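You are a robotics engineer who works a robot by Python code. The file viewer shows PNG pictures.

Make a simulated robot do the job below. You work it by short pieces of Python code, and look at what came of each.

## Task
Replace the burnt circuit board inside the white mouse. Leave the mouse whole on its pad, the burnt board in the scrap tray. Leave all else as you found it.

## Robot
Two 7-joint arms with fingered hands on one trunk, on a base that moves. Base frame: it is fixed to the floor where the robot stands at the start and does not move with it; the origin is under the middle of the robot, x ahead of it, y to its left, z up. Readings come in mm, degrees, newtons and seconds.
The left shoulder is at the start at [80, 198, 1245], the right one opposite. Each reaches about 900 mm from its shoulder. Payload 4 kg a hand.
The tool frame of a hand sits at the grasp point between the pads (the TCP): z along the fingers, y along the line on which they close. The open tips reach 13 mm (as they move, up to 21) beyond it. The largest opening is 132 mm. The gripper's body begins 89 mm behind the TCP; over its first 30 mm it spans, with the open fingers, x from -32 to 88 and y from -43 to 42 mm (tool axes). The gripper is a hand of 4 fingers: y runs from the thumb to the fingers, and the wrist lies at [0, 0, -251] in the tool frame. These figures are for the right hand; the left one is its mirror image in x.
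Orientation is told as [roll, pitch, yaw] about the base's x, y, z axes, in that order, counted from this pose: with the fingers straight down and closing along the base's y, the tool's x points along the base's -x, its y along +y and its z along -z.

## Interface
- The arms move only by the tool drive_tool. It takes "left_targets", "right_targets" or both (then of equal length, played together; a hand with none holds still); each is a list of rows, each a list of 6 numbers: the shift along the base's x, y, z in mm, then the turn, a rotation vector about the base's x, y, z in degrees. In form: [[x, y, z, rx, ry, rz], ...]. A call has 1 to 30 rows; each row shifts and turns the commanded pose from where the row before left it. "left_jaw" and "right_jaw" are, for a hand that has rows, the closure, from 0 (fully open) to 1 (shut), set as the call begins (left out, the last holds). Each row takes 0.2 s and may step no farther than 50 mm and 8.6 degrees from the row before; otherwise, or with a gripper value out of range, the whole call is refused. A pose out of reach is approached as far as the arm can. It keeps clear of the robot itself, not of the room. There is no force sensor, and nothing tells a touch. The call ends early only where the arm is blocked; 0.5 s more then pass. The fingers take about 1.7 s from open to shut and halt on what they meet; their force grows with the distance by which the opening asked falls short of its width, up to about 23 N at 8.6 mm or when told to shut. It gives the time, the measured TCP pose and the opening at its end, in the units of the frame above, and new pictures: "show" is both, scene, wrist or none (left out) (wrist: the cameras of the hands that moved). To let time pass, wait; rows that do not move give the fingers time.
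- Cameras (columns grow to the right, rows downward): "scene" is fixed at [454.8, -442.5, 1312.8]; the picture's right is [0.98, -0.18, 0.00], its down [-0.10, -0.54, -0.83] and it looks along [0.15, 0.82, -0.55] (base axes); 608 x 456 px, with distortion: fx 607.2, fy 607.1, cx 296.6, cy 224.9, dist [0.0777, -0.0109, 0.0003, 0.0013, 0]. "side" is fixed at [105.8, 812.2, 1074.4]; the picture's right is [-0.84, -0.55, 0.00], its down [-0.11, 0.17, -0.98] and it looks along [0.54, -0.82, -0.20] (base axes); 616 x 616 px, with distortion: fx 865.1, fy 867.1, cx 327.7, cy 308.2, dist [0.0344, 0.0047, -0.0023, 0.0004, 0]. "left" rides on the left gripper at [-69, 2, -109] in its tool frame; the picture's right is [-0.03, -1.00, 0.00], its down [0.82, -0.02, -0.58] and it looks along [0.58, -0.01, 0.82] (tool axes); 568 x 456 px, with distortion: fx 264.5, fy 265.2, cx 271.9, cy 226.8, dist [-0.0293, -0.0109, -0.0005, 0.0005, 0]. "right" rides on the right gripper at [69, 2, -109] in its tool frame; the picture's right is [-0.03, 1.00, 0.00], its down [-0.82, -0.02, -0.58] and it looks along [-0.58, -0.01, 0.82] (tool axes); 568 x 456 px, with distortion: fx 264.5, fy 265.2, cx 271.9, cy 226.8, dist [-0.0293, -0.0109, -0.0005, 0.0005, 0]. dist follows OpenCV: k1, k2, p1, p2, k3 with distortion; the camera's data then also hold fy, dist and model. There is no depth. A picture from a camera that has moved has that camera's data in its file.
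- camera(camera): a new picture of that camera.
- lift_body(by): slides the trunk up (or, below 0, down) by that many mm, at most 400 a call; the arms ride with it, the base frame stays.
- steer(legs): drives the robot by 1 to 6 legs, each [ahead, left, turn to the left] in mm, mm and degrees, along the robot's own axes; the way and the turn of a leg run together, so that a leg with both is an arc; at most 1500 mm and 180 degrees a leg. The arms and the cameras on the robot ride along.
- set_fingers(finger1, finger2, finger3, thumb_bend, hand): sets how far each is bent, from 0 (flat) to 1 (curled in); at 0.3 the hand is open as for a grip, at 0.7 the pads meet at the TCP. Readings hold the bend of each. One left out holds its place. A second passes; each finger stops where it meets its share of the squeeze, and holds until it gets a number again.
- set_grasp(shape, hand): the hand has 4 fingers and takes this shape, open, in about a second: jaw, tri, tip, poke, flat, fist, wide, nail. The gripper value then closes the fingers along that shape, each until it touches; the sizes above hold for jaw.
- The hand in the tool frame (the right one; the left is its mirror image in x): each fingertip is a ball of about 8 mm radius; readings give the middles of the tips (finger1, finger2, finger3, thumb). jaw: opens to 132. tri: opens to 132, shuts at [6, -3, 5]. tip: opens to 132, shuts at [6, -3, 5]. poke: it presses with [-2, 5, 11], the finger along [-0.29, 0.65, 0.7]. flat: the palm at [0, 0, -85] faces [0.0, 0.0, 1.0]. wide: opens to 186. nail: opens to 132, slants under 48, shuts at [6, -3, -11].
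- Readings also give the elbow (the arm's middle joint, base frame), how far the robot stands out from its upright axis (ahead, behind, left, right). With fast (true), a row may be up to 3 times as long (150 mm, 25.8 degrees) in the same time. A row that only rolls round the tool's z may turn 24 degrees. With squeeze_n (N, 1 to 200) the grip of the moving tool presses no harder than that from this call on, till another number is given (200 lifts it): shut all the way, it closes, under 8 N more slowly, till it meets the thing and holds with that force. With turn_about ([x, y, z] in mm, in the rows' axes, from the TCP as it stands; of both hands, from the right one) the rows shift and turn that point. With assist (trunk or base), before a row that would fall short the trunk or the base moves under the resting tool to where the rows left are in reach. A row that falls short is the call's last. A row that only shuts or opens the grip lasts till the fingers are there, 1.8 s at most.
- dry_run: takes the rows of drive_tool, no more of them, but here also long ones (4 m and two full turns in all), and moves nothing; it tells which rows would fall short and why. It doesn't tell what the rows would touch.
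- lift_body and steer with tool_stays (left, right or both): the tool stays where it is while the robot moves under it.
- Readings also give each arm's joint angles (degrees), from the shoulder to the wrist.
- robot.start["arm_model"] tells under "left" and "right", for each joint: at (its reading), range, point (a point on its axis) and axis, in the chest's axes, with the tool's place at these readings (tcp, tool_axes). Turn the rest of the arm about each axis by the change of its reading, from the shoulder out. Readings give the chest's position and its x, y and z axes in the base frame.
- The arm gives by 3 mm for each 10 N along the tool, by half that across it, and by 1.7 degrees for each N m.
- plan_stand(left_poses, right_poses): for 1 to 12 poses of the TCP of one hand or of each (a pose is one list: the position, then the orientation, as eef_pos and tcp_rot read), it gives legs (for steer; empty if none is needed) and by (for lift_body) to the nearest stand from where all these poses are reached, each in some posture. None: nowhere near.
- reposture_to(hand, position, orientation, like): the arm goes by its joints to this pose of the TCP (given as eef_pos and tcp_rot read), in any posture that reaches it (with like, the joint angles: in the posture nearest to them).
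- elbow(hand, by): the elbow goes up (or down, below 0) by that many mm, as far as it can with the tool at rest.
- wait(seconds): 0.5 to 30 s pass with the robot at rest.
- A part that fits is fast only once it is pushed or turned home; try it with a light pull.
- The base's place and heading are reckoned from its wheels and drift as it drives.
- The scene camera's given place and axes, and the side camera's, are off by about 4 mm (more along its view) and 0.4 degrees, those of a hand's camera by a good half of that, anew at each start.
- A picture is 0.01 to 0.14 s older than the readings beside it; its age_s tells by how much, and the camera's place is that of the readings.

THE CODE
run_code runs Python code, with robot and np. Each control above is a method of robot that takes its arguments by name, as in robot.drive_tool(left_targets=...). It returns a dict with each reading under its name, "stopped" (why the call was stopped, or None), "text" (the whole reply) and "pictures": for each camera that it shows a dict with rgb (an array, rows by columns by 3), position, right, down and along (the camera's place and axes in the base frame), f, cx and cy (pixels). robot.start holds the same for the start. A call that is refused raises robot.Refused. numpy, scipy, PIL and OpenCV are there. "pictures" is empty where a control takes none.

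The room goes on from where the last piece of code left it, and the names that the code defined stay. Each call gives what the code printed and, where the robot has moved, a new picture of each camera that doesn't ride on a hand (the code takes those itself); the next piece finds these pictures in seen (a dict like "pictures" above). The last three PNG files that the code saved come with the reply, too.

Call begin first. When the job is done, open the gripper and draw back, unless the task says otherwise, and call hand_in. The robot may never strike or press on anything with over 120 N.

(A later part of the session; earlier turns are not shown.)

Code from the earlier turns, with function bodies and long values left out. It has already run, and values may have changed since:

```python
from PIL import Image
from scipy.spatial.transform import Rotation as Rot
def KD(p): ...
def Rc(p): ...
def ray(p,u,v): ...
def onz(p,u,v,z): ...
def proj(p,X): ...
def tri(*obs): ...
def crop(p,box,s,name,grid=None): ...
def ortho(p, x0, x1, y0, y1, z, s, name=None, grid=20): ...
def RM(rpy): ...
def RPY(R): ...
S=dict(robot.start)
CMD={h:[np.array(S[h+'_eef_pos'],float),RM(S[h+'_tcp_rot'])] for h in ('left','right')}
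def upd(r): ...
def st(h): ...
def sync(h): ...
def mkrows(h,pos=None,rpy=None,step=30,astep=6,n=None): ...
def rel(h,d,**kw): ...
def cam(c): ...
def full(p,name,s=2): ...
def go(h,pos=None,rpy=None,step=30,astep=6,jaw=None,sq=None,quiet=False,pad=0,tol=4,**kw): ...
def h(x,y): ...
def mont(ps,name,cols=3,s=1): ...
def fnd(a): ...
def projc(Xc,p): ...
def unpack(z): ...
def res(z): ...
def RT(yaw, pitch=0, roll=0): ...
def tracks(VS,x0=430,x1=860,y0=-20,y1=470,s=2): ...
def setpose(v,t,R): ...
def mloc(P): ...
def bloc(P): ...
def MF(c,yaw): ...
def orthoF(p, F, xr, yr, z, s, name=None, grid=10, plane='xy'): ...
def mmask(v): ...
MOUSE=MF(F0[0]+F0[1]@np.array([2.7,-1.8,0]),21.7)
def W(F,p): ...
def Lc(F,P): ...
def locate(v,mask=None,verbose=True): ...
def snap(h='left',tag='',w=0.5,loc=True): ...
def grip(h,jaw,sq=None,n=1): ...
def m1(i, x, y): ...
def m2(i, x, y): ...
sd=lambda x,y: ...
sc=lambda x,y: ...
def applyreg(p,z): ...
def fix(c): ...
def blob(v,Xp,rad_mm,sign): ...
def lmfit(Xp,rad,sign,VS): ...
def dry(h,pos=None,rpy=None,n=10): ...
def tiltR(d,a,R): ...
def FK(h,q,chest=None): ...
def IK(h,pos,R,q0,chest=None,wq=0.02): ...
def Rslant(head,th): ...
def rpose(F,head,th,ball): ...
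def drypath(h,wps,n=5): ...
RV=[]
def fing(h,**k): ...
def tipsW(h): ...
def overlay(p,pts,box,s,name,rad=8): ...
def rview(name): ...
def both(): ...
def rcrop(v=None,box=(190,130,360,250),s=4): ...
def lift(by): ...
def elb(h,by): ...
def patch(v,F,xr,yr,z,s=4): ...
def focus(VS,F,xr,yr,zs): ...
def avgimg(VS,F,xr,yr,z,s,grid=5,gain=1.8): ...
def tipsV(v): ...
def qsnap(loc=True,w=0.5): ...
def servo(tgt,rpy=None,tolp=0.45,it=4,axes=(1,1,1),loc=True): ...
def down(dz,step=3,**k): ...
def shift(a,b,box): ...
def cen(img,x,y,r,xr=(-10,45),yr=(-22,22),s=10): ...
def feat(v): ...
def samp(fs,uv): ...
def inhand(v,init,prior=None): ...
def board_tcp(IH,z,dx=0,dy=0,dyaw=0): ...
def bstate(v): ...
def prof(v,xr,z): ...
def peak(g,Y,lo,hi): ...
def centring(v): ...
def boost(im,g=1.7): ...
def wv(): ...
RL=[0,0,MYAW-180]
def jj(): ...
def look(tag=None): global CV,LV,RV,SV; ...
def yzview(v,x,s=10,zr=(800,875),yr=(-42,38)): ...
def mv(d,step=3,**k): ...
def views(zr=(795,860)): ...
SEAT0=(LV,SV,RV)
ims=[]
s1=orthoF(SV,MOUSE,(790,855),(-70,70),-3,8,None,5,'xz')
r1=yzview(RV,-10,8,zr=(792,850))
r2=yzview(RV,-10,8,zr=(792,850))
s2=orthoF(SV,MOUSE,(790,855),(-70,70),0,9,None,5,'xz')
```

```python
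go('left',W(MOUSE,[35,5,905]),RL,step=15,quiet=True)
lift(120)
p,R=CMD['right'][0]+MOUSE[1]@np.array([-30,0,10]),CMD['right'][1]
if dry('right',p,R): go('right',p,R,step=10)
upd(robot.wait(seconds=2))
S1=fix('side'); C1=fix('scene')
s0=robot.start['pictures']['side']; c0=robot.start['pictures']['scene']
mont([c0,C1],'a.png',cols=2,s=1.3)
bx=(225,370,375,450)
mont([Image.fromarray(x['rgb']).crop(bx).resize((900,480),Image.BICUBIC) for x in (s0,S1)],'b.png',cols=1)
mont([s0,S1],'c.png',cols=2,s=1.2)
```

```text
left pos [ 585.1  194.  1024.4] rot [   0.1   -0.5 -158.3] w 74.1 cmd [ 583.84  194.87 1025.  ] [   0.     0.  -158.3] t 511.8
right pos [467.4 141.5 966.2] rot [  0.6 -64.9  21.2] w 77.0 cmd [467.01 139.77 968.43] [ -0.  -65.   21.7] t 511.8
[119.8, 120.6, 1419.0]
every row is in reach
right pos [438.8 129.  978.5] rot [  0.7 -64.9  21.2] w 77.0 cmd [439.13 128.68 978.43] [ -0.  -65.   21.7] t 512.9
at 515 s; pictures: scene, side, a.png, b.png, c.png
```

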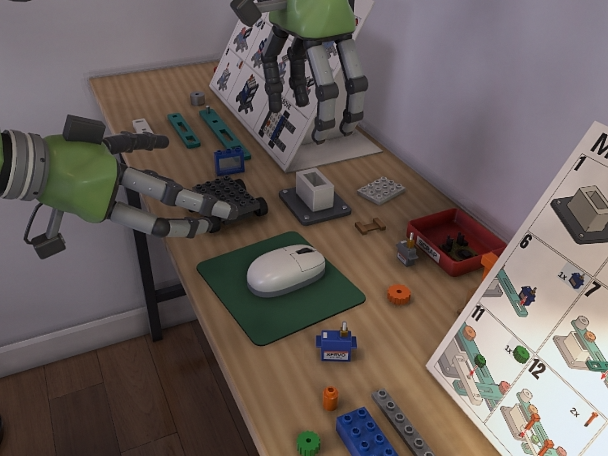

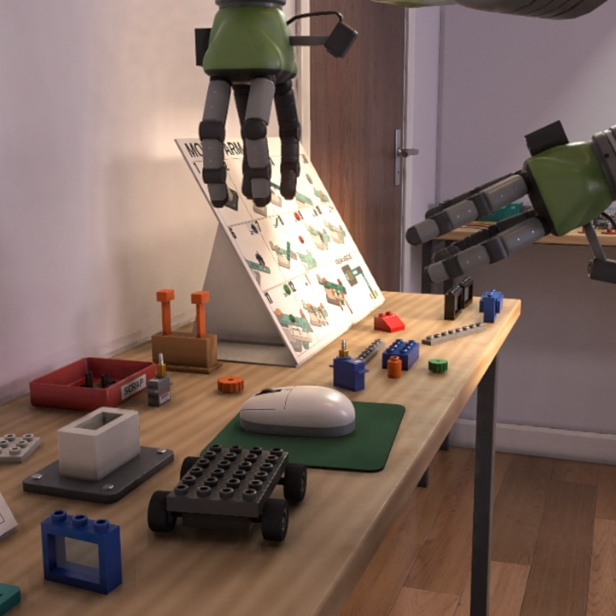

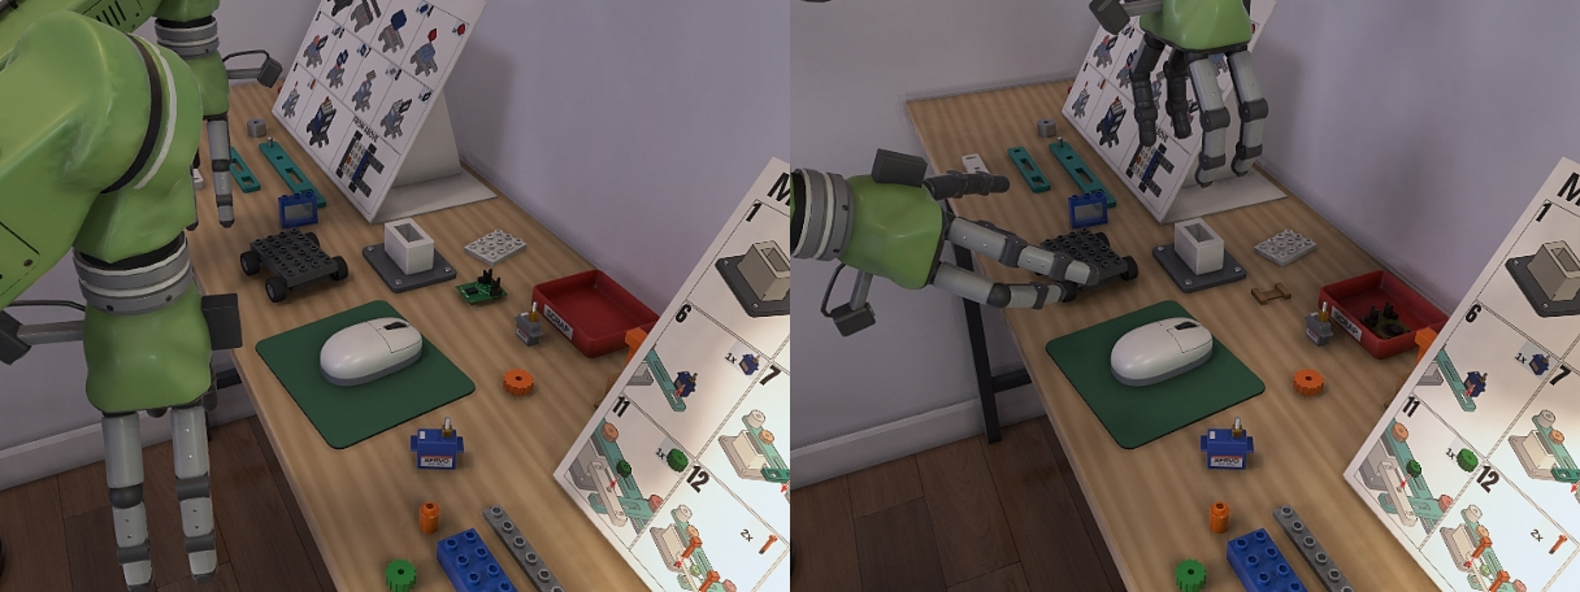

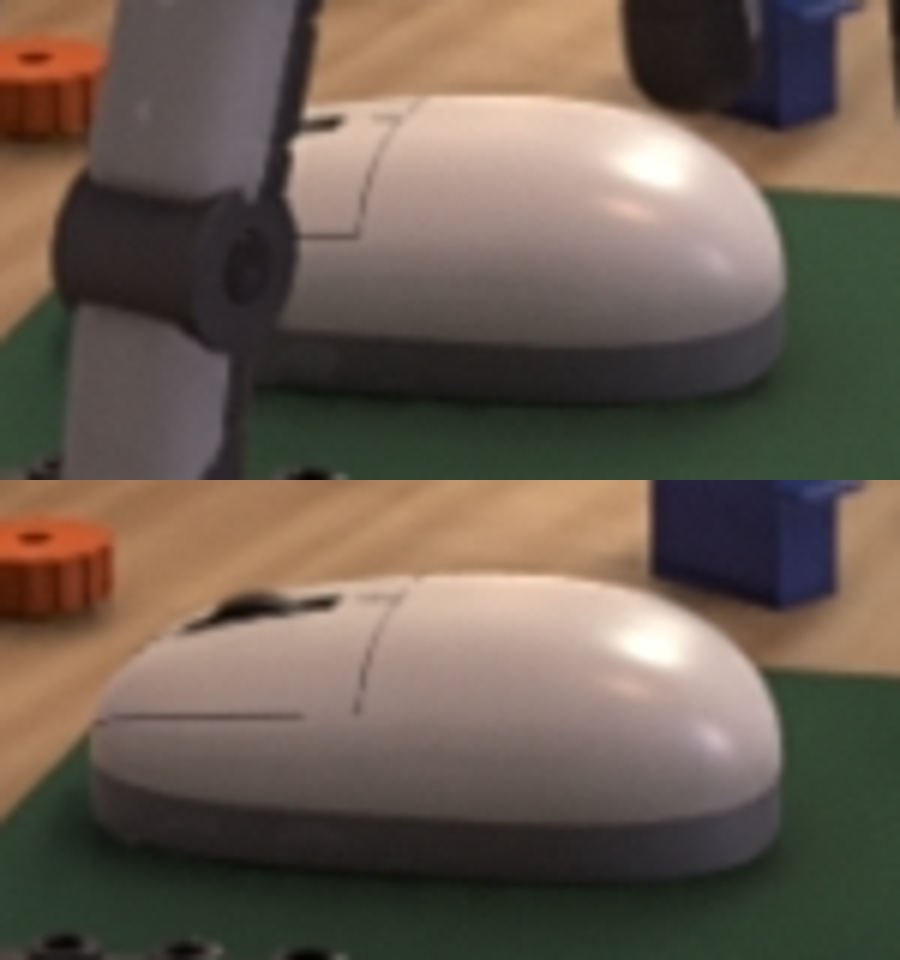

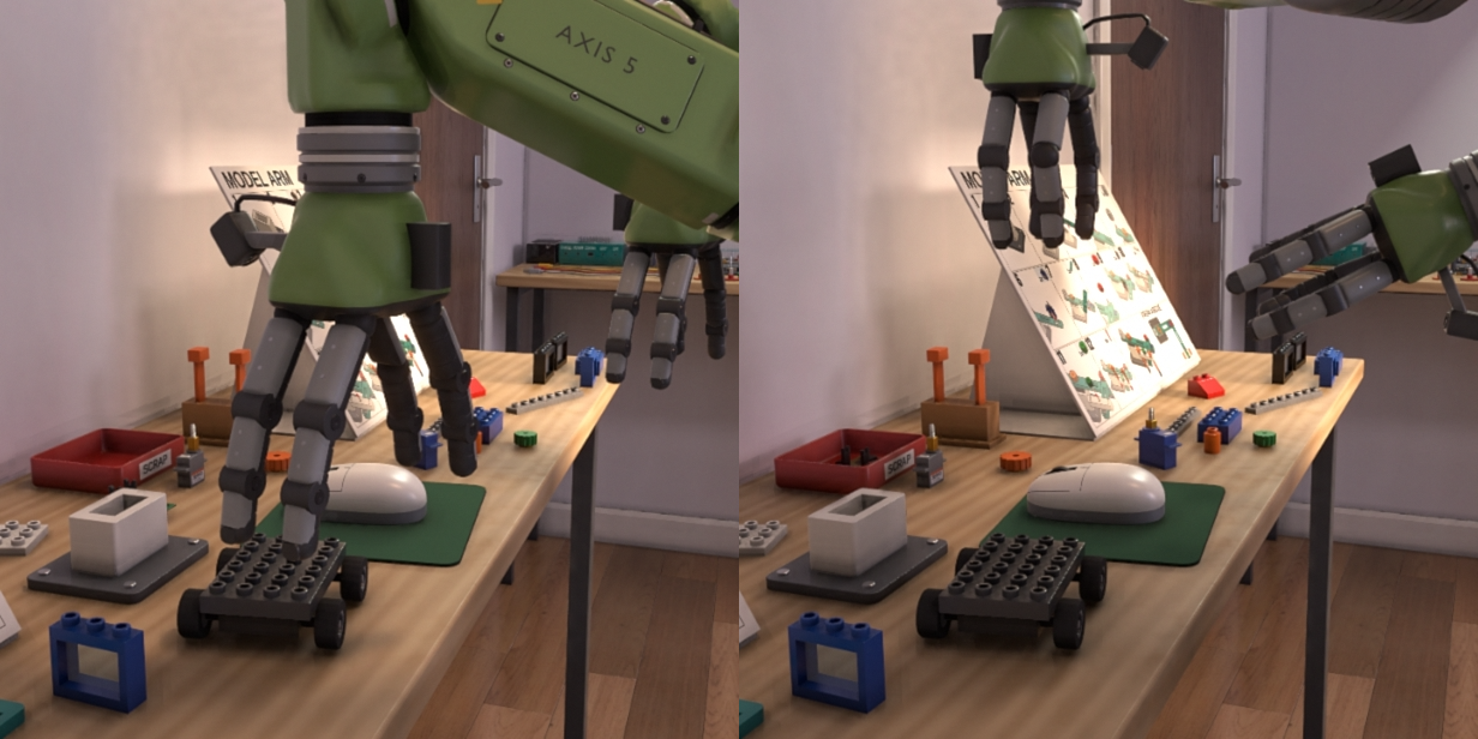

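Request:
hand_in()

```text
Handed in.
```

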